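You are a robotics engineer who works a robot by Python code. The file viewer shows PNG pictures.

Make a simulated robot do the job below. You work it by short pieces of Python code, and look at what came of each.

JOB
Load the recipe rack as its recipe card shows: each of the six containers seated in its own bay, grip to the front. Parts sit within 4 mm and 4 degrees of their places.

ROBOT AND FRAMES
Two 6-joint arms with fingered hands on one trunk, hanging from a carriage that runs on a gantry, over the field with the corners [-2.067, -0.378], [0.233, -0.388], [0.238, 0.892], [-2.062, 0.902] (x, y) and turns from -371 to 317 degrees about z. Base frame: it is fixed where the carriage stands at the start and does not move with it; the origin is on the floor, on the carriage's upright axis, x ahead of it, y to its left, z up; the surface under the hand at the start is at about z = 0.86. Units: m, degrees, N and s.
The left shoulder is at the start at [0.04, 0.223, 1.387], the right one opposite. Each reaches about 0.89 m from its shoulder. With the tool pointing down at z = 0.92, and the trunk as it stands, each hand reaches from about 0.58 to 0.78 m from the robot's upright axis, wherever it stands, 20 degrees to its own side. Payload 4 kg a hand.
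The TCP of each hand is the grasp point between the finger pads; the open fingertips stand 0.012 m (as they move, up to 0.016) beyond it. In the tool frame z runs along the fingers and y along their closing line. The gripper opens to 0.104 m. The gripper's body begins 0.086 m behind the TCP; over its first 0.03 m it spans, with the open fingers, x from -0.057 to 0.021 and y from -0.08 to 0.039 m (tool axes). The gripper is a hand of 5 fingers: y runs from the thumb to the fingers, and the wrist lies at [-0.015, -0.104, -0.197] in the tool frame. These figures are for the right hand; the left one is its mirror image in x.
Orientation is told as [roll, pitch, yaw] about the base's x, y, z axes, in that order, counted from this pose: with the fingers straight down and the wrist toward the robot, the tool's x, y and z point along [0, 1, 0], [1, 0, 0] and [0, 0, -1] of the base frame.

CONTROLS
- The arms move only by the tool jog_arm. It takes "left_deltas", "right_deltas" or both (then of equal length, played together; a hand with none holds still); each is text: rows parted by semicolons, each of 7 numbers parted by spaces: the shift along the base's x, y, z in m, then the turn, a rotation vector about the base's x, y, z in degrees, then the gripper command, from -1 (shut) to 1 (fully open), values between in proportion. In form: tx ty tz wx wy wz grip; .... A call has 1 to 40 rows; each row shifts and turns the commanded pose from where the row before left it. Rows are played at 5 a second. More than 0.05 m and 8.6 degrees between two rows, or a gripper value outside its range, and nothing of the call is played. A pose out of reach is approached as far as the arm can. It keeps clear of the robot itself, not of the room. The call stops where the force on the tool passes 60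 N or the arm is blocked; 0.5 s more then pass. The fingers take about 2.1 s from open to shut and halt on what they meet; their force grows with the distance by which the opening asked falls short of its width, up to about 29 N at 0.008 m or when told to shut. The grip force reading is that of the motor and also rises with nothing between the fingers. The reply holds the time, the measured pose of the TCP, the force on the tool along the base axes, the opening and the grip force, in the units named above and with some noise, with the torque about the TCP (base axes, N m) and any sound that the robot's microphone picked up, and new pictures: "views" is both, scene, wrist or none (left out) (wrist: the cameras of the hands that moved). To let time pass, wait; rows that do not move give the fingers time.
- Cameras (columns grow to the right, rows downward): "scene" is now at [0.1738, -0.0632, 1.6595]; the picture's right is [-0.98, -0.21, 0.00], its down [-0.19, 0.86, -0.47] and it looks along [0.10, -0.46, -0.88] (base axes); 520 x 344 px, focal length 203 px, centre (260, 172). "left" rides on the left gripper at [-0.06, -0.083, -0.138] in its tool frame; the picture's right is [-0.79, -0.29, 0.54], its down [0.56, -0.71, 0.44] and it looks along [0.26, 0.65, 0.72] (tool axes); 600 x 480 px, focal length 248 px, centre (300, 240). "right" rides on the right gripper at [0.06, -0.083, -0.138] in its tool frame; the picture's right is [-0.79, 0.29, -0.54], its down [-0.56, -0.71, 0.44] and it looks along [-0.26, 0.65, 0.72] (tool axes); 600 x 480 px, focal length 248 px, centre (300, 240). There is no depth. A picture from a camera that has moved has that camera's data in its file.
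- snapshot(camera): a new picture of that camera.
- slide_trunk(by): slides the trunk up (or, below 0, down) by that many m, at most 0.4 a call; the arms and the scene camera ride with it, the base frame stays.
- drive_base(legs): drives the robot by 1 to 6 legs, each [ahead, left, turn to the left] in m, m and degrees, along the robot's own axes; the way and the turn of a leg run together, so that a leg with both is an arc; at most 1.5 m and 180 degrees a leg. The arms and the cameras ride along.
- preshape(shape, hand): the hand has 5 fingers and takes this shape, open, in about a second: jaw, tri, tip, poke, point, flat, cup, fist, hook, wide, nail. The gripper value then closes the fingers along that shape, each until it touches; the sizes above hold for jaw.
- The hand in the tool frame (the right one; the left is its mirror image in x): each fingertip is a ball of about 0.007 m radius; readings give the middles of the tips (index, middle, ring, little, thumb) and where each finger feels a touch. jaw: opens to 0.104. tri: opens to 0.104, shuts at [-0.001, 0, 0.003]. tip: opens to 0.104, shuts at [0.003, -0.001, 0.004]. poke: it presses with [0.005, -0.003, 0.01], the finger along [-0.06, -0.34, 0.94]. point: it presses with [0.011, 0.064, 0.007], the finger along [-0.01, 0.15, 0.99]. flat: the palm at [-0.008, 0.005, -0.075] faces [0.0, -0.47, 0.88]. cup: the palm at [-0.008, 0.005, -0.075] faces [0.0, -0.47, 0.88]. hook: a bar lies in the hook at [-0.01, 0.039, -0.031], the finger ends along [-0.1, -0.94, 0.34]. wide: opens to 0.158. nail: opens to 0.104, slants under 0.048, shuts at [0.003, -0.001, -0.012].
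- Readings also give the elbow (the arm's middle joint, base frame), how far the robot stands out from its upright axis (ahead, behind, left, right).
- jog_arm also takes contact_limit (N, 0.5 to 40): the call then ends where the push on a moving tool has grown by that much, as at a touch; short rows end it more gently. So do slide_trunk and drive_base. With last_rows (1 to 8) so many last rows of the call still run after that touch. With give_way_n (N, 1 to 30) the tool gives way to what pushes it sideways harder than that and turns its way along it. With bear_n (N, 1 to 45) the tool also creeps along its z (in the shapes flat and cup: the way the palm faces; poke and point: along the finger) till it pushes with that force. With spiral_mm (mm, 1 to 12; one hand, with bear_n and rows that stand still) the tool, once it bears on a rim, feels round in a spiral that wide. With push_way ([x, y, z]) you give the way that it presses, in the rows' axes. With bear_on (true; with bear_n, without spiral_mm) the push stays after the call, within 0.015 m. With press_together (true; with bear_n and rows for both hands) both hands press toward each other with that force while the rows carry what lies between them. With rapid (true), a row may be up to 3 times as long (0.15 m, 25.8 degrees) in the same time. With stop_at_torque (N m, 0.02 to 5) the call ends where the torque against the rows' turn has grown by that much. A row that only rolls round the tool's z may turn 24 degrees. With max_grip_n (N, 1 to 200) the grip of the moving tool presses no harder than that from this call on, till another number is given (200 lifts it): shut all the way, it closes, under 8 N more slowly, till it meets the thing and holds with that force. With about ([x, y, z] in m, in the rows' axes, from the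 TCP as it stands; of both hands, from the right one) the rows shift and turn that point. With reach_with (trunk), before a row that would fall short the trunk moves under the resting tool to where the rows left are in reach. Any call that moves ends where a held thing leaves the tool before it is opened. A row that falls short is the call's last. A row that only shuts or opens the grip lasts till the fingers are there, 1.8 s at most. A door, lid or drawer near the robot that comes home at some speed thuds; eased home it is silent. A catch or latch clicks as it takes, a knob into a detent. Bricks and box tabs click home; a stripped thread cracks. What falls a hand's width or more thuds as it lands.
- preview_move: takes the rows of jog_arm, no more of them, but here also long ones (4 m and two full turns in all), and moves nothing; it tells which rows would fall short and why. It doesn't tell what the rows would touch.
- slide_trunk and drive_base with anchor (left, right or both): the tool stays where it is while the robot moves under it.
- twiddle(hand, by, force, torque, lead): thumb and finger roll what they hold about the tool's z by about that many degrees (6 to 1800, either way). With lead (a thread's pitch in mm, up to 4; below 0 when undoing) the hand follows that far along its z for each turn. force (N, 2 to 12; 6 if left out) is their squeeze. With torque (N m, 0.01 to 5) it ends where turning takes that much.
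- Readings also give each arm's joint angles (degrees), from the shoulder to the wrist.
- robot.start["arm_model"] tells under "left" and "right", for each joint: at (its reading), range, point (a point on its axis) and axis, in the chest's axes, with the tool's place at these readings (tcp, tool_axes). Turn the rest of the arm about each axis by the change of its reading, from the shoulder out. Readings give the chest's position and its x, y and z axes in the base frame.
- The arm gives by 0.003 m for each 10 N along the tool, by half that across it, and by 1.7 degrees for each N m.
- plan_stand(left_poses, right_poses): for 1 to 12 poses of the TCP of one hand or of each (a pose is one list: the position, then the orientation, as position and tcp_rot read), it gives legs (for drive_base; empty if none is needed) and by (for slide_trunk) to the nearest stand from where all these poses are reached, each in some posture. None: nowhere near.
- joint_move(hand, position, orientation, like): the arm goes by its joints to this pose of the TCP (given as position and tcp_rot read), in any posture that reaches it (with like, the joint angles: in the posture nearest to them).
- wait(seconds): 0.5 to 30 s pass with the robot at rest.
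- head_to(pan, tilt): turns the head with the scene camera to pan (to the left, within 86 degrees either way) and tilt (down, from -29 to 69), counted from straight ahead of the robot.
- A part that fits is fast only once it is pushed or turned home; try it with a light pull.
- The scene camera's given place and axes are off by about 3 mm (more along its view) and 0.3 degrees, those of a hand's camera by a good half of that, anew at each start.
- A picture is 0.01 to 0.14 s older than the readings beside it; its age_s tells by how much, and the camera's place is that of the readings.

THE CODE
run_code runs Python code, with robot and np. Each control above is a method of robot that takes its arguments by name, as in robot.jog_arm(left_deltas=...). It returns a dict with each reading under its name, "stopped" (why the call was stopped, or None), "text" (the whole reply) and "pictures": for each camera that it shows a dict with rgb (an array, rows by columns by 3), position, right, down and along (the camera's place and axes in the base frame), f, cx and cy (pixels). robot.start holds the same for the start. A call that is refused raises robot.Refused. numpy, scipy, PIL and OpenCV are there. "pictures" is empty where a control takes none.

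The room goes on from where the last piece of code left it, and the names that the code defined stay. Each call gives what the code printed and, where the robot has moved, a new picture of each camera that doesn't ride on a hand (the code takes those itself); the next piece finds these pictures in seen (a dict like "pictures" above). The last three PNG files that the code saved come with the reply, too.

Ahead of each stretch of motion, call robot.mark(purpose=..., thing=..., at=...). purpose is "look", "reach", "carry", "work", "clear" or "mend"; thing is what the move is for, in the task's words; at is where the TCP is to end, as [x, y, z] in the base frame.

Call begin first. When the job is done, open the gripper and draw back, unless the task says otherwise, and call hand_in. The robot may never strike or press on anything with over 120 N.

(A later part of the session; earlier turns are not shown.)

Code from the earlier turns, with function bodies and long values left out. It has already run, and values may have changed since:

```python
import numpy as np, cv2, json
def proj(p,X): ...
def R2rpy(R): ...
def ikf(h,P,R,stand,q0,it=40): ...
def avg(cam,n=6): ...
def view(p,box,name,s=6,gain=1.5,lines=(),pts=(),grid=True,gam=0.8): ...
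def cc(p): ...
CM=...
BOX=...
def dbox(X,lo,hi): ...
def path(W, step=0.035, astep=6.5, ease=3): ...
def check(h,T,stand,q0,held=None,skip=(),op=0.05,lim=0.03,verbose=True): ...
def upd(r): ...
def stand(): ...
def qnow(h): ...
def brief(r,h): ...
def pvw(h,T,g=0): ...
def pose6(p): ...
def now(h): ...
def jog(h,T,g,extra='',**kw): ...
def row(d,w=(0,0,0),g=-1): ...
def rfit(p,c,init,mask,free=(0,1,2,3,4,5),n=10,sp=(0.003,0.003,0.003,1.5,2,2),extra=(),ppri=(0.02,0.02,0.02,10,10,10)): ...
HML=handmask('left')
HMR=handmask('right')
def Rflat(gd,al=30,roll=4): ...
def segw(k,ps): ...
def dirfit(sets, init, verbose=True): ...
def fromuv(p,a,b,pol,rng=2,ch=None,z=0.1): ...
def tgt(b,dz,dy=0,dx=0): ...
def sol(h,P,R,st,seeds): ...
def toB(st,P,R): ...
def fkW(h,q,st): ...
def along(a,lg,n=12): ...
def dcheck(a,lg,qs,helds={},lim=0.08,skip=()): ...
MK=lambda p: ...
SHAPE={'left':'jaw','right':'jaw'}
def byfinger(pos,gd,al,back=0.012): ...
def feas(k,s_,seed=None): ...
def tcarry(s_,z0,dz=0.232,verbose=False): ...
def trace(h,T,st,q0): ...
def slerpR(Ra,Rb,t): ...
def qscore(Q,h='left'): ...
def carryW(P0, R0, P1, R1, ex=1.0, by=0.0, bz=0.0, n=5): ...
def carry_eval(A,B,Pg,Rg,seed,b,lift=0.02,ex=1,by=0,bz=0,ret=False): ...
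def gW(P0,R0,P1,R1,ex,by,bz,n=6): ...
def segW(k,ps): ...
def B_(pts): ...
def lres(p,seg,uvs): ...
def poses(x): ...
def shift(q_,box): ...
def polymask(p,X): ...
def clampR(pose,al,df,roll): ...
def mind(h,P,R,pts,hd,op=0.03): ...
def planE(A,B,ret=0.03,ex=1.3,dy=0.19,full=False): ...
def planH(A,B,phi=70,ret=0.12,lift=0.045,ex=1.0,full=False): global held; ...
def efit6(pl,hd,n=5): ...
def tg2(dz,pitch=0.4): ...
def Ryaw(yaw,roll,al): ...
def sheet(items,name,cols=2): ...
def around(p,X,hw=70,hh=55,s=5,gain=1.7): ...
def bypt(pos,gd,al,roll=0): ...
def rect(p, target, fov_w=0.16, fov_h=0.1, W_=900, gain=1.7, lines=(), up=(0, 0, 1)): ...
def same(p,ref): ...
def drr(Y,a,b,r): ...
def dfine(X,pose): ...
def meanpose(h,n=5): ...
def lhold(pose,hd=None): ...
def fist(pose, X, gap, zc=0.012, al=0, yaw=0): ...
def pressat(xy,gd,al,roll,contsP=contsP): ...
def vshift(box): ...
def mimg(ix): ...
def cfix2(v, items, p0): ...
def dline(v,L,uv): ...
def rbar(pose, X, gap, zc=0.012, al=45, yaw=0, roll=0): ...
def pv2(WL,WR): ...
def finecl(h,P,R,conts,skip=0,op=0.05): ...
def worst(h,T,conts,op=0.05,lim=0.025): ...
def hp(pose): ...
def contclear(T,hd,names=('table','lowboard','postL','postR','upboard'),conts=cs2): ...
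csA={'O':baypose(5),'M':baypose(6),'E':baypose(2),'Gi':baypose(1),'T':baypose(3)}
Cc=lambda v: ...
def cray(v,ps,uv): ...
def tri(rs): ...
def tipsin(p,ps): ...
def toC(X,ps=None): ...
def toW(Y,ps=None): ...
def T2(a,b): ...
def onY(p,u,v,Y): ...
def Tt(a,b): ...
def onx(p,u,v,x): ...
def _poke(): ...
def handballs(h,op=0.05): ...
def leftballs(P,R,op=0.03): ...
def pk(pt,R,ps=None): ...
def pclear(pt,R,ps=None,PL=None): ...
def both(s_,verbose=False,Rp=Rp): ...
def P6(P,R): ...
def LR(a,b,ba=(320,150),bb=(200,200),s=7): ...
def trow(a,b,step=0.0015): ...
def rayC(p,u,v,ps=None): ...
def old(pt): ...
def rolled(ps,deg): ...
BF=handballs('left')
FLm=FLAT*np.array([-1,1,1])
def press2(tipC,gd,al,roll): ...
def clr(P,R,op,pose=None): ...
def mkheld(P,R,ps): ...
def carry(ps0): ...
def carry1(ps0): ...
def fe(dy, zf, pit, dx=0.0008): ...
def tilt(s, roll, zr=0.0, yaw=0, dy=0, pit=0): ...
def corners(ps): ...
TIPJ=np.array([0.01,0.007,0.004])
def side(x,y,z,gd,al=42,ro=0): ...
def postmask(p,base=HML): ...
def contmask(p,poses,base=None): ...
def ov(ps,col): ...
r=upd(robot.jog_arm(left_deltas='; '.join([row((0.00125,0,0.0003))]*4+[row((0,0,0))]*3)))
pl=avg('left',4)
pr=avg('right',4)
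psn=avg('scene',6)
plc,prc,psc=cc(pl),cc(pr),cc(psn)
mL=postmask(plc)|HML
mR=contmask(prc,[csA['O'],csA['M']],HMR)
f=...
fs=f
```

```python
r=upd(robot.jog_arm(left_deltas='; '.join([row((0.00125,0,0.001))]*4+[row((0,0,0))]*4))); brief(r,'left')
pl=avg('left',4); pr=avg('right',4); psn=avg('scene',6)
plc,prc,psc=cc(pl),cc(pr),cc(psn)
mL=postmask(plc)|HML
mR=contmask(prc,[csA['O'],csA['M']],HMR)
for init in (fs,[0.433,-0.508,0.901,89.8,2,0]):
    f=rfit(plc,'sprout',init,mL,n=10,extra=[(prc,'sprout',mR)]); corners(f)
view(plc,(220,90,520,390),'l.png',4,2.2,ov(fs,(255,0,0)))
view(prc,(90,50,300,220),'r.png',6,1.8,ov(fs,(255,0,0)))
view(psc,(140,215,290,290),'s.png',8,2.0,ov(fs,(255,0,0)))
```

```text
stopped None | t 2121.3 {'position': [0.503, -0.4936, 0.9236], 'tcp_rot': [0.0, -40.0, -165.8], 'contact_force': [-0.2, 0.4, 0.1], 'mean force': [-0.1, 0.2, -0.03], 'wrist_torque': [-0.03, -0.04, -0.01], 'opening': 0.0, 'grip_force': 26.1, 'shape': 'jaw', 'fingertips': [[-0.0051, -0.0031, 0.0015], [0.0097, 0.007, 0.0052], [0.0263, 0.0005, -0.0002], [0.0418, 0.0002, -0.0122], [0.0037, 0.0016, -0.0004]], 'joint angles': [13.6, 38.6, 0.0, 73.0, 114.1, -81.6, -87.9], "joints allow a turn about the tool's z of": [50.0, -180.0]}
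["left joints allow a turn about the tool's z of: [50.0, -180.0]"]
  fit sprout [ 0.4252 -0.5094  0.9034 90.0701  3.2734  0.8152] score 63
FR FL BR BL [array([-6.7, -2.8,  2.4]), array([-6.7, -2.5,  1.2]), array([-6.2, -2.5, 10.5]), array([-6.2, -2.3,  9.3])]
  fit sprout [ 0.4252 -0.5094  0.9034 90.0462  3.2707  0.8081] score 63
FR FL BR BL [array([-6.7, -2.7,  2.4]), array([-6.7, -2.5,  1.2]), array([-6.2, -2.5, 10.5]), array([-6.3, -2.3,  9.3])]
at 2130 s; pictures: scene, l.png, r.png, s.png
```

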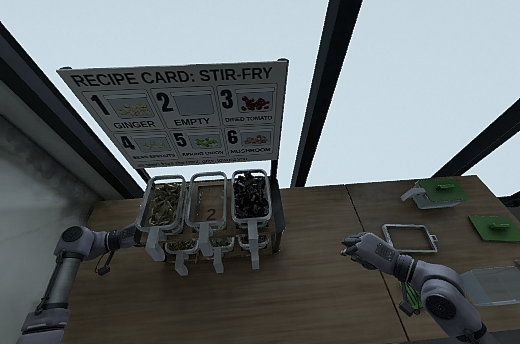

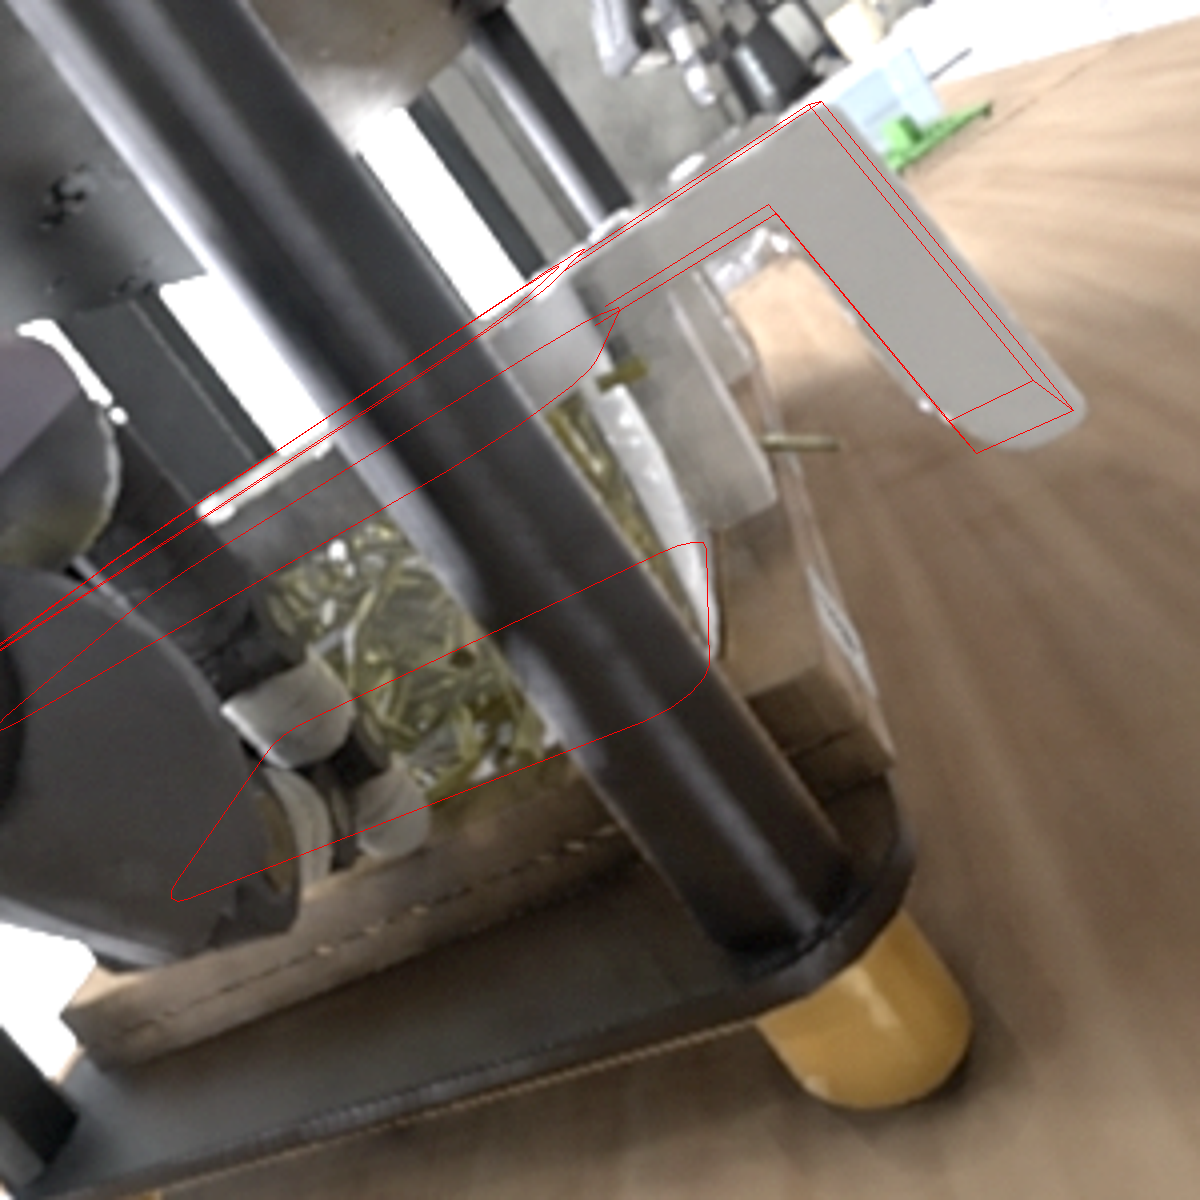

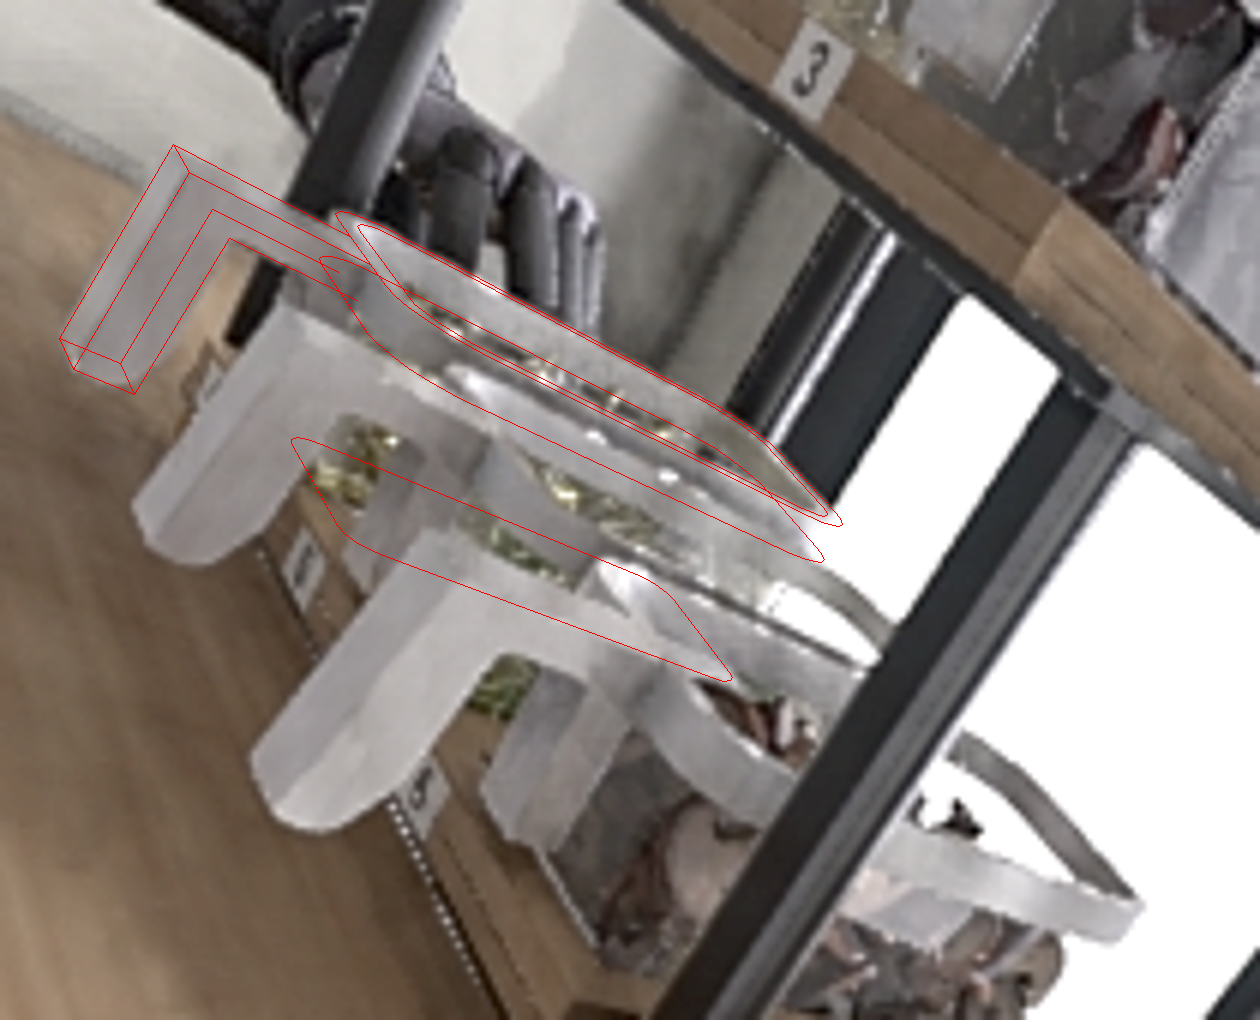

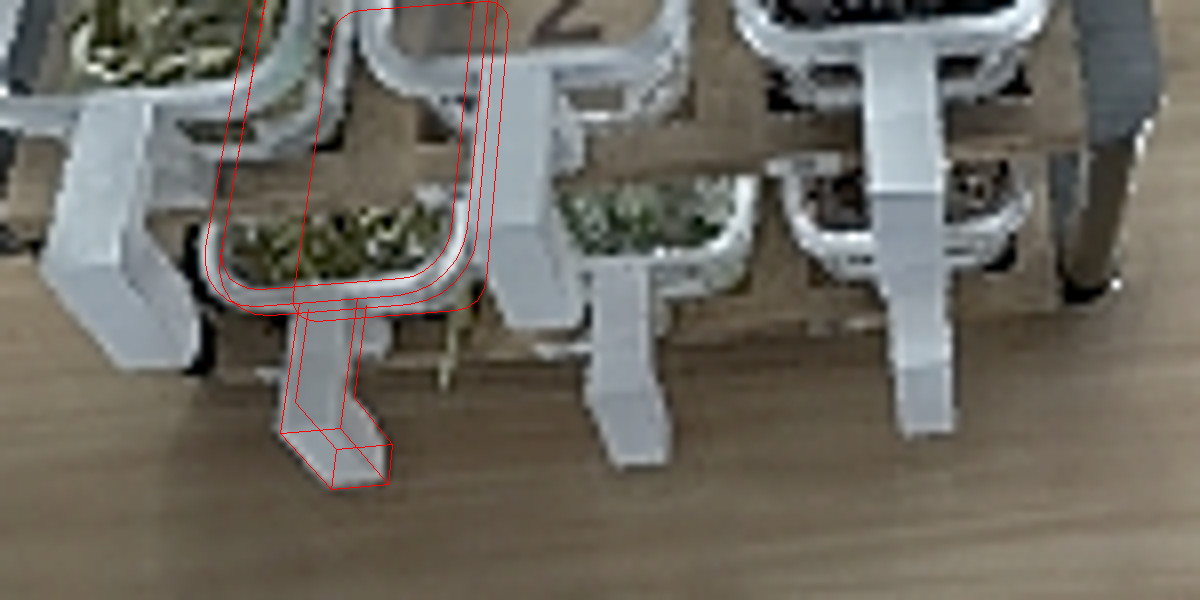

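```python
print(BOX); print(TIPJ, SHAPE)
def scmask(p):
    m=contmask(p,[csA['E'],csA['Gi'],csA['T']]).astype(np.uint8)
    X=np.array([[x,y,z] for x in (0.11,0.524) for y in (-0.414,-0.61) for z in (1.078,1.103)])
    cv2.fillConvexPoly(m,cv2.convexHull(proj(p,X).astype(np.int32)),1)
    return cv2.dilate(m,np.ones((3,3),np.uint8)).astype(bool)
mS=scmask(psc)
for c,k in (('onion','O'),('mush','M')):
    f=rfit(psc,c,pose6(csA[k]),mS,free=(0,1),n=6); print(c,(np.array(f[:2])-np.array(csA[k][:2]))*1000)
f=rfit(psc,'sprout',[0.429,-0.5095,0.9034,90,3.3,0.8],mS,free=(0,1),n=6); corners(f)
f=rfit(plc,'sprout',f,mL,n=10,extra=[(prc,'sprout',mR),(psc,'sprout',mS)]); corners(f)
```

```text
{'table': ([-0.89, -0.72, 0.0], [0.87, -0.145, 0.86]), 'wall': ([0.876, -1, 0], [1.2, 1.5, 3]), 'window': ([-2, -1.0, 0], [1, -0.728, 3]), 'lowboard': ([0.103, -0.61, 0.86], [0.527, -0.416, 0.911]), 'upboard': ([0.103, -0.61, 1.08], [0.527, -0.416, 1.102]), 'postR': ([0.106, -0.442, 0.86], [0.126, -0.422, 1.08]), 'postL': ([0.504, -0.442, 0.86], [0.524, -0.422, 1.08]), 'postRb': ([0.104, -0.613, 0.86], [0.124, -0.593, 1.52]), 'postLb': ([0.504, -0.613, 0.86], [0.524, -0.593, 1.52]), 'card': ([0.11, -0.61, 1.2], [0.52, -0.588, 1.53]), 'greenbox': ([-0.6, -0.68, 0.86], [-0.36, -0.5, 0.975]), 'parts': ([-0.8, -0.52, 0.86], [-0.265, -0.19, 0.879]), 'knob': ([-0.39, -0.28, 0.86], [-0.31, -0.245, 0.895]), 'tub': ([-0.8, -0.36, 0.86], [-0.46, -0.17, 0.93])}
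[0.01  0.007 0.004] {'left': 'jaw', 'right': 'poke'}
  fit onion [ 0.3154 -0.5085  0.8976 89.8515  0.      0.    ] score 29
onion [ 0.3133 -1.9094]
  fit mush [ 0.1988 -0.5095  0.8976 89.8515  0.      0.    ] score 36
mush [ 0.3249 -3.18  ]
  fit sprout [ 0.4306 -0.5116  0.9034 90.      3.3     0.8   ] score 37
FR FL BR BL [array([-1.3, -4.9,  2.3]), array([-1.3, -4.7,  1.1]), array([-0.9, -4.7, 10.5]), array([-0.9, -4.5,  9.3])]
  fit sprout [ 0.4268 -0.5105  0.9032 88.4472  3.1927  0.8175] score 90
FR FL BR BL [array([-3.1, -2.6,  2.2]), array([-3.1, -4.8,  1. ]), array([-6.6, -2.4, 10.1]), array([-6.6, -4.5,  8.9])]
at 2130 s; pictures: none, as the robot has not moved
```

```python
P,R=now('left'); print(P,R2rpy(R))
robot.mark(purpose="mend",thing="bean sprouts container",at=[0.494,-0.497,0.921])
r=upd(robot.jog_arm(left_deltas='; '.join([row((-0.001,-0.005,0.0005))]*2+[row((-0.0015,-0.001,0))]*2+[row((-0.001,0,0))]*6),contact_limit=2.0)); brief(r,'left')
```

```text
[ 0.5029 -0.4934  0.9227] [   0.1389  -39.9067 -165.9378]
stopped stopped in row 6 (left hand): the force on the tool changed by as much as was asked; the commanded pose now lies on the row's line, as far along as the tool got | t 2136.1 {'position': [0.4988, -0.5056, 0.9228], 'tcp_rot': [0.1, -39.9, -165.9], 'contact_force': [1.2, 0.1, 0.1], 'wrist_torque': [-0.01, 0.03, 0.01], 'opening': 0.0, 'grip_force': 25.8, 'shape': 'jaw', 'fingertips': [[-0.0051, -0.0009, 0.0041], [0.0102, 0.0085, 0.0053], [0.0257, 0.0044, 0.0], [0.0442, 0.0046, -0.0123], [0.0038, 0.0033, 0.0001]], 'touch': [None, [0.0084, 0.0379, -0.0176], None, None, None], 'joint angles': [16.2, 37.1, 0.0, 70.5, 112.2, -82.7, -87.9], "joints allow a turn about the tool's z of": [50.0, -180.0]}
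["left joints allow a turn about the tool's z of: [50.0, -180.0]", "stopped in row 6 (left hand): the force on the tool changed by as much as was asked; the commanded pose now lies on the row's line, as far along as the tool got"]
at 2137 s; pictures: scene
```

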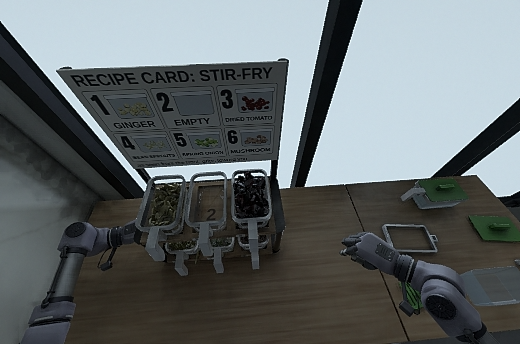

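```python
r=upd(robot.jog_arm(left_deltas='; '.join([row((-0.001,0.001,-0.0003))]*2+[row((0,0.0015,-0.0004))]*5+[row((0,0,0))]*3))); brief(r,'left')
def look3(init,sv=True):
    global plc,prc,psc,mL,mR,mS
    plc,prc,psc=cc(avg('left',4)),cc(avg('right',4)),cc(avg('scene',6))
    mL=postmask(plc)|HML; mR=contmask(prc,[csA['O'],csA['M']],HMR); mS=scmask(psc)
    f=rfit(plc,'sprout',init,mL,n=12,extra=[(prc,'sprout',mR),(psc,'sprout',mS)]); corners(f)
    if sv:
        view(plc,(220,90,520,390),'l.png',4,2.2,ov(f,(255,0,0)))
        view(prc,(90,50,300,220),'r.png',6,1.8,ov(f,(255,0,0)))
        view(psc,(140,215,290,290),'s.png',8,2.0,ov(f,(255,0,0)))
    return f
f2=look3(f)
```

```text
stopped None | t 2143.0 {'position': [0.498, -0.4968, 0.9199], 'tcp_rot': [0.1, -39.9, -165.8], 'contact_force': [1.9, -0.7, 0.3], 'mean force': [2.25, -0.61, 0.07], 'wrist_torque': [-0.01, 0.08, 0.04], 'opening': 0.0, 'grip_force': 26.1, 'shape': 'jaw', 'fingertips': [[-0.005, -0.0023, 0.0015], [0.0102, 0.0085, 0.0053], [0.0265, 0.0, -0.0003], [0.043, 0.0013, -0.0118], [0.0045, 0.0038, 0.0003]], 'touch': [None, [0.0076, 0.0385, -0.0198], None, None, None], 'joint angles': [14.1, 37.7, 0.0, 72.5, 113.3, -81.6, -87.9], "joints allow a turn about the tool's z of": [50.0, -180.0]}
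["left joints allow a turn about the tool's z of: [50.0, -180.0]"]
  fit sprout [ 0.4274 -0.5102  0.9022 88.6519  2.5753  0.0917] score 83
FR FL BR BL [array([-2.8, -2.5,  1.4]), array([-2.9, -4.3,  1.3]), array([-5.8, -2.3,  7.8]), array([-5.8, -4.1,  7.7])]
at 2151 s; pictures: scene, l.png, r.png, s.png
```

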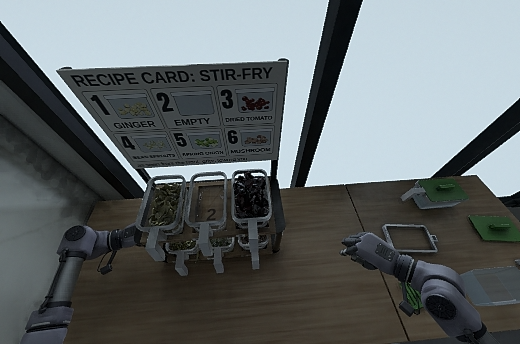

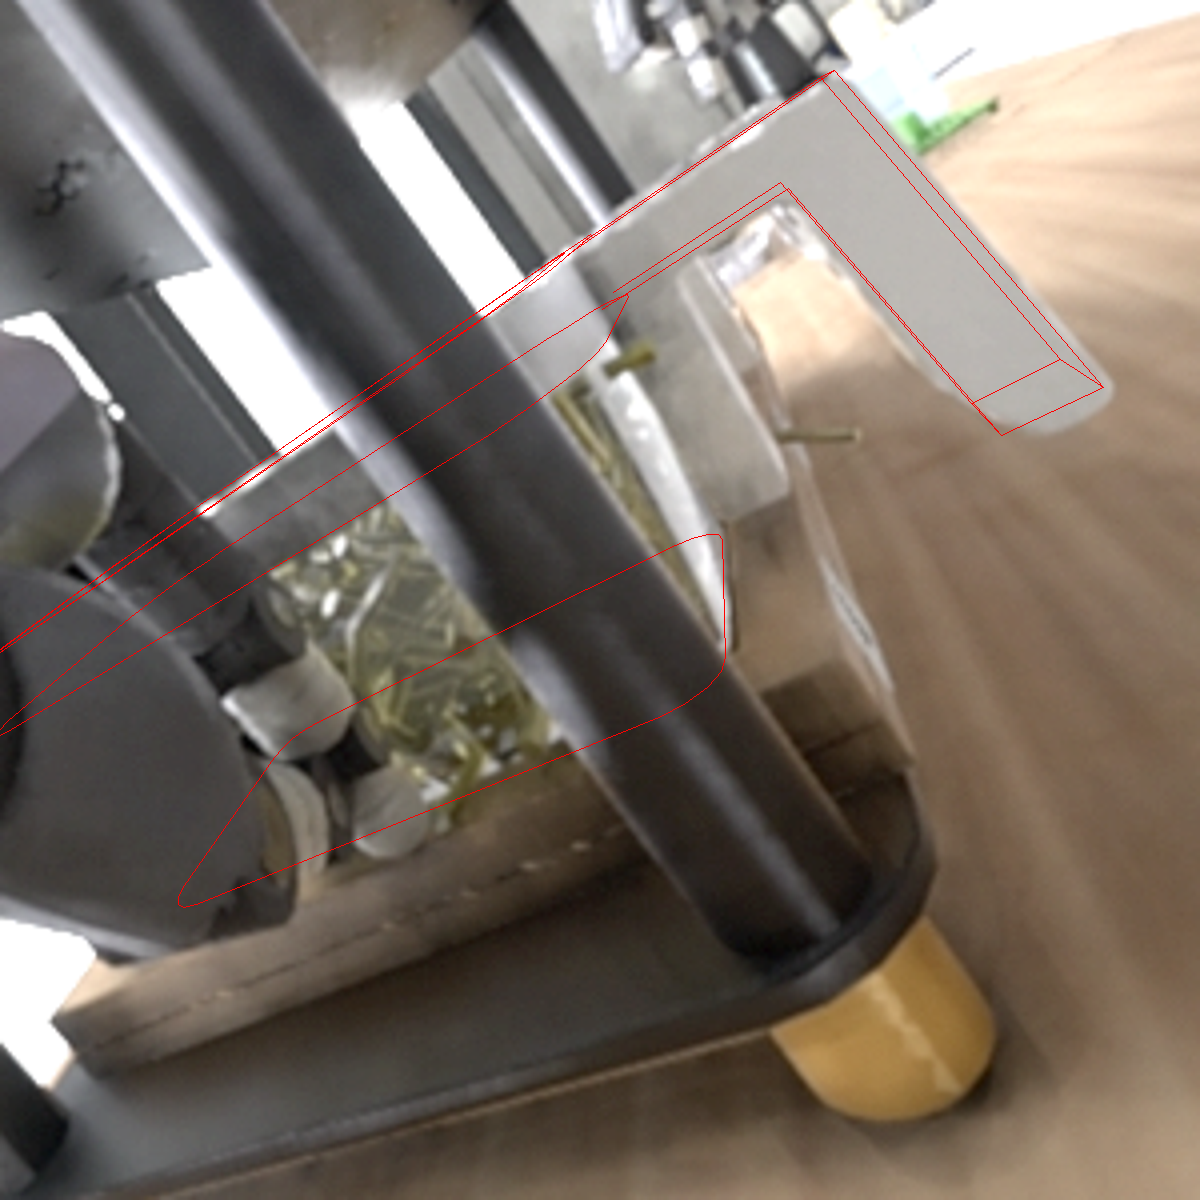

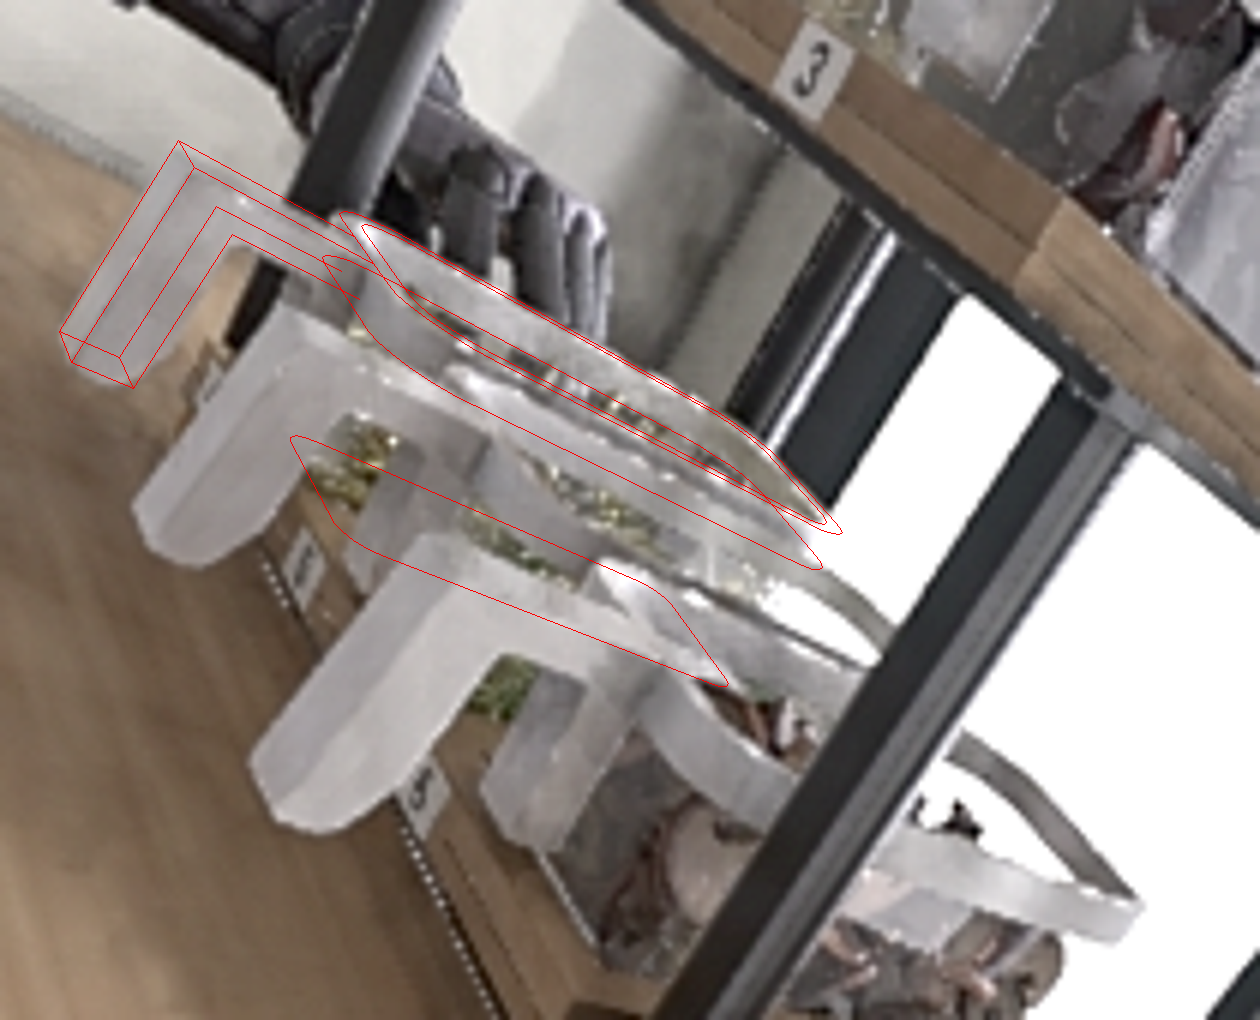

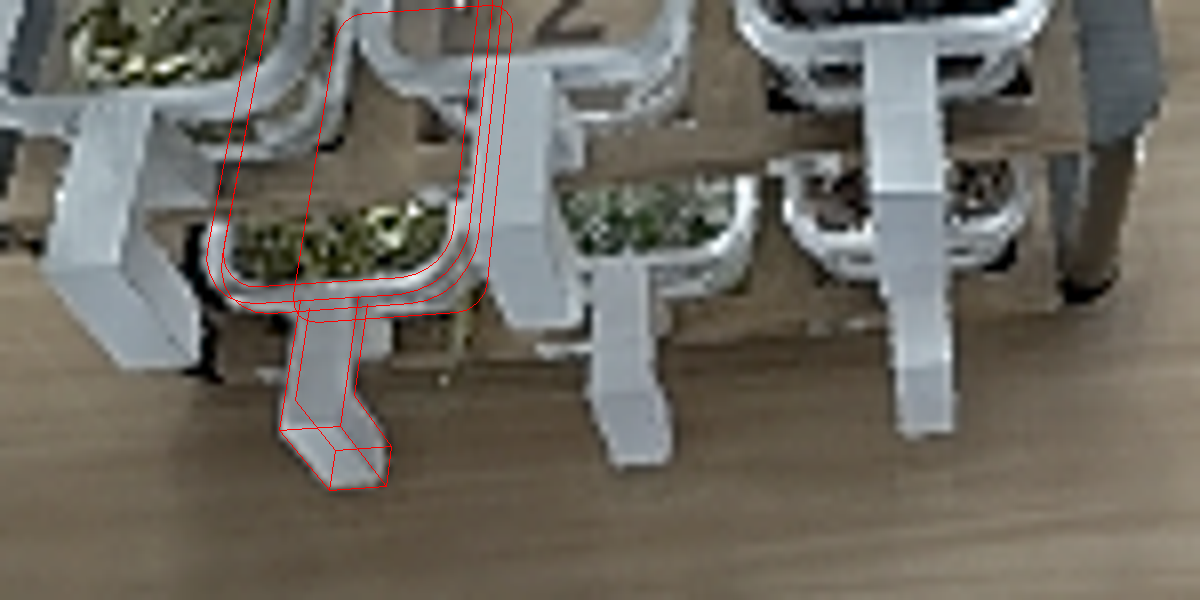

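```python
np.set_printoptions(suppress=True,linewidth=170)
print(np.round(BF,3)); print(FLm)
SHAPE['left']='flat'; print(np.round(handballs('left'),3)); SHAPE['left']='jaw'
print(stand(), qnow('left'))
```

```text
[[-0.015  0.096 -0.025  0.007]
 [-0.014  0.083 -0.035  0.008]
 [-0.013  0.069 -0.045  0.008]
 [-0.011  0.055 -0.055  0.009]
 [-0.01   0.042 -0.064  0.01 ]
 [-0.009  0.028 -0.074  0.013]
 [-0.006 -0.005 -0.093  0.017]
 [-0.002 -0.04  -0.117  0.022]
 [ 0.01   0.106 -0.019  0.007]
 [ 0.01   0.09  -0.03   0.008]
 [ 0.01   0.075 -0.041  0.008]
 [ 0.01   0.059 -0.052  0.009]
 [ 0.01   0.044 -0.063  0.01 ]
 [ 0.01   0.028 -0.074  0.013]
 [ 0.011 -0.005 -0.093  0.017]
 [ 0.011 -0.04  -0.117  0.022]
 [ 0.035  0.097 -0.024  0.007]
 [ 0.034  0.083 -0.034  0.008]
 [ 0.033  0.07  -0.044  0.008]
 [ 0.031  0.056 -0.054  0.009]
 [ 0.03   0.042 -0.064  0.01 ]
 [ 0.029  0.028 -0.074  0.013]
 [ 0.028 -0.005 -0.093  0.017]
 [ 0.024 -0.04  -0.117  0.022]
 [ 0.059  0.076 -0.036  0.007]
 [ 0.057  0.066 -0.044  0.008]
 [ 0.054  0.057 -0.051  0.008]
 [ 0.052  0.047 -0.059  0.009]
 [ 0.05   0.038 -0.066  0.01 ]
 [ 0.048  0.028 -0.074  0.013]
 [ 0.045 -0.005 -0.093  0.017]
 [ 0.038 -0.04  -0.117  0.022]
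 [-0.04   0.056 -0.047  0.008]
 [-0.033  0.033 -0.06   0.01 ]
 [-0.026  0.011 -0.072  0.014]
 [-0.019 -0.012 -0.085  0.018]
 [-0.012 -0.035 -0.098  0.02 ]
 [-0.015  0.092 -0.029  0.007]
 [-0.014  0.087 -0.032  0.008]
 [-0.013  0.078 -0.038  0.008]
 [-0.013  0.074 -0.042  0.008]
 [-0.012  0.065 -0.048  0.008]
 [-0.012  0.06  -0.051  0.009]
 [-0.011  0.051 -0.058  0.009]
 [-0.011  0.046 -0.061  0.01 ]
 [-0.01   0.037 -0.068  0.011]
 [-0.009  0.033 -0.071  0.012]
 [ 0.01   0.1   -0.022  0.007]
 [ 0.01   0.095 -0.026  0.008]
 [ 0.01   0.085 -0.033  0.008]
 [ 0.01   0.08  -0.037  0.008]
 [ 0.01   0.069 -0.045  0.008]
 [ 0.01   0.064 -0.048  0.009]
 [ 0.01   0.054 -0.056  0.009]
 [ 0.01   0.049 -0.059  0.01 ]
 [ 0.01   0.038 -0.067  0.011]
 [ 0.01   0.033 -0.07   0.012]
 [ 0.035  0.093 -0.027  0.007]
 [ 0.034  0.088 -0.031  0.008]
 [ 0.034  0.079 -0.037  0.008]
 [ 0.033  0.074 -0.041  0.008]
 [ 0.032  0.065 -0.047  0.008]
 [ 0.032  0.06  -0.051  0.009]
 [ 0.031  0.051 -0.057  0.009]
 [ 0.031  0.046 -0.061  0.01 ]
 [ 0.03   0.037 -0.067  0.011]
 [ 0.029  0.033 -0.071  0.012]
 [ 0.058  0.073 -0.039  0.007]
 [ 0.057  0.07  -0.041  0.008]
 [ 0.056  0.063 -0.046  0.008]
 [ 0.055  0.06  -0.049  0.008]
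 [ 0.054  0.054 -0.054  0.008]
 [ 0.053  0.05  -0.056  0.009]
 [ 0.052  0.044 -0.061  0.009]
 [ 0.051  0.041 -0.064  0.01 ]
 [ 0.049  0.034 -0.069  0.011]
 [ 0.049  0.031 -0.071  0.012]
 [-0.005  0.014 -0.094  0.014]
 [-0.005 -0.008 -0.11   0.014]
 [-0.005 -0.03  -0.126  0.014]
 [ 0.018  0.014 -0.094  0.014]
 [ 0.018 -0.008 -0.11   0.014]
 [ 0.018 -0.03  -0.126  0.014]
 [ 0.04   0.014 -0.094  0.014]
 [ 0.04  -0.008 -0.11   0.014]
 [ 0.04  -0.03  -0.126  0.014]
 [ 0.015 -0.07  -0.152  0.04 ]
 [ 0.015 -0.104 -0.197  0.058]
 [-0.06  -0.083 -0.138  0.022]]
[[-0.015   0.0965 -0.0254]
 [ 0.01    0.1056 -0.0187]
 [ 0.0352  0.0973 -0.0239]
 [ 0.0587  0.0759 -0.0363]
 [-0.0405  0.0562 -0.0469]]
[[-0.015  0.096 -0.025  0.007]
 [-0.014  0.083 -0.035  0.008]
 [-0.013  0.069 -0.045  0.008]
 [-0.011  0.055 -0.055  0.009]
 [-0.01   0.042 -0.064  0.01 ]
 [-0.009  0.028 -0.074  0.013]
 [-0.006 -0.005 -0.093  0.017]
 [-0.002 -0.04  -0.117  0.022]
 [ 0.01   0.106 -0.019  0.007]
 [ 0.01   0.09  -0.03   0.008]
 [ 0.01   0.075 -0.041  0.008]
 [ 0.01   0.059 -0.052  0.009]
 [ 0.01   0.044 -0.063  0.01 ]
 [ 0.01   0.028 -0.074  0.013]
 [ 0.011 -0.005 -0.093  0.017]
 [ 0.011 -0.04  -0.117  0.022]
 [ 0.035  0.097 -0.024  0.007]
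 [ 0.034  0.083 -0.034  0.008]
 [ 0.033  0.07  -0.044  0.008]
 [ 0.031  0.056 -0.054  0.009]
 [ 0.03   0.042 -0.064  0.01 ]
 [ 0.029  0.028 -0.074  0.013]
 [ 0.028 -0.005 -0.093  0.017]
 [ 0.024 -0.04  -0.117  0.022]
 [ 0.059  0.076 -0.036  0.007]
 [ 0.057  0.066 -0.044  0.008]
 [ 0.054  0.057 -0.051  0.008]
 [ 0.052  0.047 -0.059  0.009]
 [ 0.05   0.038 -0.066  0.01 ]
 [ 0.048  0.028 -0.074  0.013]
 [ 0.045 -0.005 -0.093  0.017]
 [ 0.038 -0.04  -0.117  0.022]
 [-0.04   0.056 -0.047  0.008]
 [-0.033  0.033 -0.06   0.01 ]
 [-0.026  0.011 -0.072  0.014]
 [-0.019 -0.012 -0.085  0.018]
 [-0.012 -0.035 -0.098  0.02 ]
 [-0.015  0.092 -0.029  0.007]
 [-0.014  0.087 -0.032  0.008]
 [-0.013  0.078 -0.038  0.008]
 [-0.013  0.074 -0.042  0.008]
 [-0.012  0.065 -0.048  0.008]
 [-0.012  0.06  -0.051  0.009]
 [-0.011  0.051 -0.058  0.009]
 [-0.011  0.046 -0.061  0.01 ]
 [-0.01   0.037 -0.068  0.011]
 [-0.009  0.033 -0.071  0.012]
 [ 0.01   0.1   -0.022  0.007]
 [ 0.01   0.095 -0.026  0.008]
 [ 0.01   0.085 -0.033  0.008]
 [ 0.01   0.08  -0.037  0.008]
 [ 0.01   0.069 -0.045  0.008]
 [ 0.01   0.064 -0.048  0.009]
 [ 0.01   0.054 -0.056  0.009]
 [ 0.01   0.049 -0.059  0.01 ]
 [ 0.01   0.038 -0.067  0.011]
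 [ 0.01   0.033 -0.07   0.012]
 [ 0.035  0.093 -0.027  0.007]
 [ 0.034  0.088 -0.031  0.008]
 [ 0.034  0.079 -0.037  0.008]
 [ 0.033  0.074 -0.041  0.008]
 [ 0.032  0.065 -0.047  0.008]
 [ 0.032  0.06  -0.051  0.009]
 [ 0.031  0.051 -0.057  0.009]
 [ 0.031  0.046 -0.061  0.01 ]
 [ 0.03   0.037 -0.067  0.011]
 [ 0.029  0.033 -0.071  0.012]
 [ 0.058  0.073 -0.039  0.007]
 [ 0.057  0.07  -0.041  0.008]
 [ 0.056  0.063 -0.046  0.008]
 [ 0.055  0.06  -0.049  0.008]
 [ 0.054  0.054 -0.054  0.008]
 [ 0.053  0.05  -0.056  0.009]
 [ 0.052  0.044 -0.061  0.009]
 [ 0.051  0.041 -0.064  0.01 ]
 [ 0.049  0.034 -0.069  0.011]
 [ 0.049  0.031 -0.071  0.012]
 [-0.005  0.014 -0.094  0.014]
 [-0.005 -0.008 -0.11   0.014]
 [-0.005 -0.03  -0.126  0.014]
 [ 0.018  0.014 -0.094  0.014]
 [ 0.018 -0.008 -0.11   0.014]
 [ 0.018 -0.03  -0.126  0.014]
 [ 0.04   0.014 -0.094  0.014]
 [ 0.04  -0.008 -0.11   0.014]
 [ 0.04  -0.03  -0.126  0.014]
 [ 0.015 -0.07  -0.152  0.04 ]
 [ 0.015 -0.104 -0.197  0.058]
 [-0.06  -0.083 -0.138  0.022]]
[0.2203, 0.0169, -95.08290517417161, 1.3448] [14.1, 37.7, 0.0, 72.5, 113.3, -81.6, -87.9]
at 2151 s; pictures: none, as the robot has not moved
```

```python
ps=[0.430,-0.5098,0.9022,89.5,2.6,0.3]
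SHAPE['left']='flat'; HB=handballs('left')
def sidepress(x,y,gd,al,ro,ps):
    R=Rflat(gd,al,ro); P=np.array([x,y,1.03])-R@FLm[1]
    for k in range(10):
        X=HB[:,:3]@R.T+P; Y=toC(X,ps); ring=np.abs(drr(Y,CM['L']/2-0.0032,CM['W']/2-0.0032,0.02))-0.0032
        dd=np.hypot(np.maximum(ring,0),np.maximum(Y[:,2]-CM['H'],0))-HB[:,3]; P=P-[0,0,dd.min()]
    return P,R,Y,dd
st=stand(); q0=qnow('left')
for gd,al,ro in ((14,27,0),(14,27,4),(14,27,-4),(14,30,-4),(14,30,4),(20,28,0),(20,28,4),(20,28,-4),(8,28,4),(8,28,-4)):
    P,R,Y,dd=sidepress(0.379,-0.548,gd,al,ro,ps)
    L=Y[:,1]<-0.02; Rr=Y[:,1]>0.02
    iL=np.where(L)[0][dd[L].argmin()]; iR=np.where(Rr)[0][dd[Rr].argmin()]
    X=HB[:,:3]@R.T+P
    q,e,pts,m=ikf('left',P,R,st,np.array(q0,float))
    print(gd,al,ro,'P',P.round(4),'L %.1f #%d X%.0f'%(dd[L].min()*1e3,iL,Y[iL,0]*1e3),'R %.1f #%d X%.0f'%(dd[Rr].min()*1e3,iR,Y[iR,0]*1e3),{n:round(float((dbox(X,*BOX[n])-HB[:,3]).min()),3) for n in ('postL','postLb','upboard')},'on %.3f'%(dfine(X,csA['O'])['rim']-HB[:,3]).min(),q.round(),'m %.0f e %.4f'%(m.min(),e))
SHAPE['left']='jaw'
```

```text
14 27 0 P [ 0.4596 -0.5176  0.921 ] L 1.1 #34 X20 R -0.0 #8 X-42 {'postL': 0.026, 'postLb': 0.026, 'upboard': 0.044} on 0.011 [ 16.  31.   0.  84.  91. -81. -73.] m 34 e 0.0000
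14 27 4 P [ 0.4607 -0.522   0.9219] L -0.0 #34 X20 R 1.4 #8 X-42 {'postL': 0.026, 'postLb': 0.027, 'upboard': 0.043} on 0.013 [ 15.  31.   0.  86.  91. -79. -76.] m 36 e 0.0000
14 27 -4 P [ 0.4586 -0.5132  0.9245] L 6.1 #71 X-70 R 2.7 #8 X-43 {'postL': 0.027, 'postLb': 0.025, 'upboard': 0.043} on 0.014 [ 17.  31.   0.  83.  92. -83. -69.] m 32 e 0.0000
14 30 -4 P [ 0.4551 -0.5138  0.9219] L 2.4 #34 X20 R 4.5 #8 X-43 {'postL': 0.026, 'postLb': 0.025, 'upboard': 0.051} on 0.015 [ 17.  31.   0.  81.  95. -82. -72.] m 33 e 0.0000
14 30 4 P [ 0.4574 -0.5231  0.9232] L 0.0 #34 X20 R 7.1 #8 X-43 {'postL': 0.026, 'postLb': 0.027, 'upboard': 0.048} on 0.017 [ 15.  32.   0.  84.  95. -78. -78.] m 37 e 0.0000
20 28 0 P [ 0.4549 -0.5097  0.9195] L 1.3 #34 X30 R 0.0 #8 X-42 {'postL': 0.01, 'postLb': 0.035, 'upboard': 0.043} on 0.011 [ 10.  33.   0.  91.  92. -72. -69.] m 43 e 0.0000
20 28 4 P [ 0.4565 -0.5141  0.92  ] L 0.0 #34 X30 R 1.1 #8 X-42 {'postL': 0.01, 'postLb': 0.036, 'upboard': 0.041} on 0.012 [  9.  33.   0.  92.  91. -70. -71.] m 45 e 0.0000
20 28 -4 P [ 0.4534 -0.5054  0.9234] L 5.8 #35 X32 R 3.1 #8 X-43 {'postL': 0.01, 'postLb': 0.034, 'upboard': 0.042} on 0.014 [ 11.  33.   0.  90.  93. -74. -65.] m 41 e 0.0000
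8 28 4 P [ 0.4619 -0.5309  0.9227] L -0.0 #34 X9 R 3.8 #8 X-43 {'postL': 0.04, 'postLb': 0.013, 'upboard': 0.047} on 0.014 [ 21.  30.   0.  77.  92. -87. -82.] m 28 e 0.0000
8 28 -4 P [ 0.4606 -0.5218  0.9227] L 3.6 #34 X9 R 1.7 #16 X-66 {'postL': 0.041, 'postLb': 0.011, 'upboard': 0.049} on 0.013 [ 23.  29.   0.  74.  92. -91. -76.] m 24 e 0.0000
at 2151 s; pictures: none, as the robot has not moved
```

```python
SHAPE['left']='flat'
Pp,Rp,Y,dd=sidepress(0.380,-0.548,14,26,0,ps); print(Pp, np.sort(dd)[:6].round(4), np.argsort(dd)[:6])
SHAPE['left']='jaw'
P0,R0=now('left')
PA=np.array([0.570,-0.508,0.940]); RA=Rflat(14,29,0)
T1=path([(P0,R0),(P0+[0.02,-0.002,0.004],slerpR(R0,RA,0.15)),(PA,RA)],step=0.02)
check('left',T1,st,q0); print(worst('left',T1,{'S':ps}))
pvw('left',T1,-1)
SHAPE['left']='flat'
T2=path([(PA,RA),(np.array([0.51,-0.513,Pp[2]+0.018]),Rp),(Pp+[0,0,0.008],Rp)],step=0.022)
check('left',T2,st,q0); print(worst('left',T2,{'S':ps,'O':csA['O']}))
SHAPE['left']='jaw'
```

```text
[ 0.4617 -0.5173  0.9225] [0.     0.0009 0.0013 0.0019 0.0025 0.003 ] [ 8 47 24 67 68 34]
n 7 margin 28 err 0.0001 qmin [ 14.  38.   0.  70. 106. -87. -88.] qmax [ 19.  43.   0.  73. 114. -82. -84.] maxstep 2.0 
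    {('hand', 'lowboard'): (-0.015, 0), ('hand', 'postL'): (0.027, 0), ('hand', 'sprout'): (-0.023, 0)}
{'Sbody': (-0.0124, 0, 0), 'Srim': (-0.0057, 1, 1), 'lowboard': (-0.0147, 24, 0)}
  PV: every row is in reach
n 8 margin 28 err 0.0000 qmin [ 16.  32.   0.  70.  91. -87. -84.] qmax [ 19.  43.   0.  86. 106. -81. -71.] maxstep 4.0 
    {('hand', 'postL'): (0.026, 6), ('hand', 'postLb'): (0.006, 3), ('hand', 'sprout'): (0.012, 8), ('hand', 'onion'): (0.019, 8)}
{'Srim': (0.008, 8, 8), 'Sbody': (0.0081, 16, 8), 'Orim': (0.0185, 8, 8), 'Obody': (0.0209, 8, 8)}
at 2157 s; pictures: scene
```

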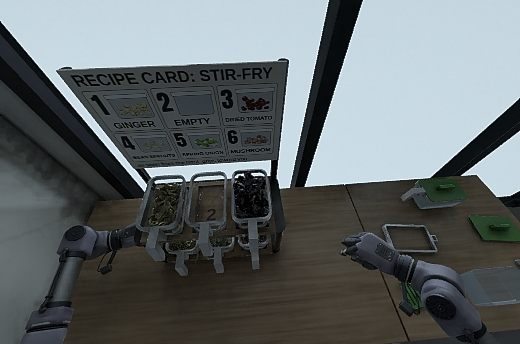

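```python
PA=np.array([0.570,-0.499,0.940])
T1=path([(P0,R0),(P0+[0.02,-0.0005,0.004],slerpR(R0,RA,0.15)),(PA,RA)],step=0.02)
robot.mark(purpose="mend",thing="bean sprouts container",at=list(map(float,Pp)))
r=jog('left',T1,-1,contact_limit=6) if False else jog('left',T1,-1)
r=upd(robot.preshape(shape='flat',hand='left')); brief(r,'left'); SHAPE['left']='flat'
P1,R1=now('left')
T2=path([(P1,R1),(np.array([0.505,-0.504,Pp[2]+0.018]),Rp),(Pp+[0,0,0.009],Rp)],step=0.022)
check('left',T2,stand(),qnow('left')); print(worst('left',T2,{'S':ps,'O':csA['O']}))
f3=look3(f2)
```

```text
stopped None | t 2158.9 {'position': [0.5689, -0.4977, 0.942], 'tcp_rot': [-0.3, -29.0, -165.7], 'contact_force': [0.4, 0.2, 0.3], 'wrist_torque': [0.01, -0.01, -0.01], 'opening': 0.0, 'grip_force': 26.0, 'shape': 'jaw', 'fingertips': [[-0.005, -0.0023, 0.0015], [0.0102, 0.0085, 0.0053], [0.0259, 0.0041, 0.0], [0.0447, 0.0051, -0.0118], [0.0038, 0.004, -0.001]], 'joint angles': [16.2, 44.6, 0.0, 73.5, 108.0, -84.8, -82.8], "joints allow a turn about the tool's z of": [40.0, -170.0]}
["left joints allow a turn about the tool's z of: [40.0, -170.0]"]
  at [ 0.5674 -0.4971  0.9404] [  -0.3542  -29.1051 -165.6788] off [-0.0026  0.0019  0.0004] [0.2745 0.1776 0.1492]
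stopped None | t 2160.7 {'position': [0.5685, -0.4975, 0.9418], 'tcp_rot': [-0.3, -29.0, -165.7], 'contact_force': [-0.2, -0.1, 0.3], 'wrist_torque': [0.04, -0.02, -0.03], 'opening': 0.096, 'grip_force': 0.0, 'shape': 'flat', 'fingertips': [[-0.0153, 0.0944, -0.0222], [0.0094, 0.1027, -0.0153], [0.0352, 0.0919, -0.0181], [0.058, 0.0692, -0.0292], [-0.0446, 0.0544, -0.0443]], 'joint angles': [16.2, 44.6, 0.0, 73.5, 108.0, -84.8, -82.8]}
n 8 margin 30 err 0.0001 qmin [ 14.  32.   0.  74.  91. -85. -83.] qmax [ 16.  45.   0.  87. 108. -81. -71.] maxstep 4.0 
    {('hand', 'postL'): (0.015, 1), ('hand', 'postLb'): (0.018, 3), ('hand', 'sprout'): (0.013, 8), ('hand', 'onion'): (0.019, 8)}
{'Srim': (0.009, 8, 8), 'postL': (0.0149, 32, 1), 'Sbody': (0.0091, 16, 8), 'Orim': (0.0193, 8, 8), 'Obody': (0.0217, 8, 8)}
  fit sprout [ 0.4302 -0.5081  0.9008 89.082   2.3476  0.6326] score 82
FR FL BR BL [array([-0.6, -0.7,  0.8]), array([-0.6, -1.8, -0.2]), array([-2.5, -0.5,  6.6]), array([-2.5, -1.7,  5.7])]
at 2170 s; pictures: scene, l.png, r.png, s.png
```

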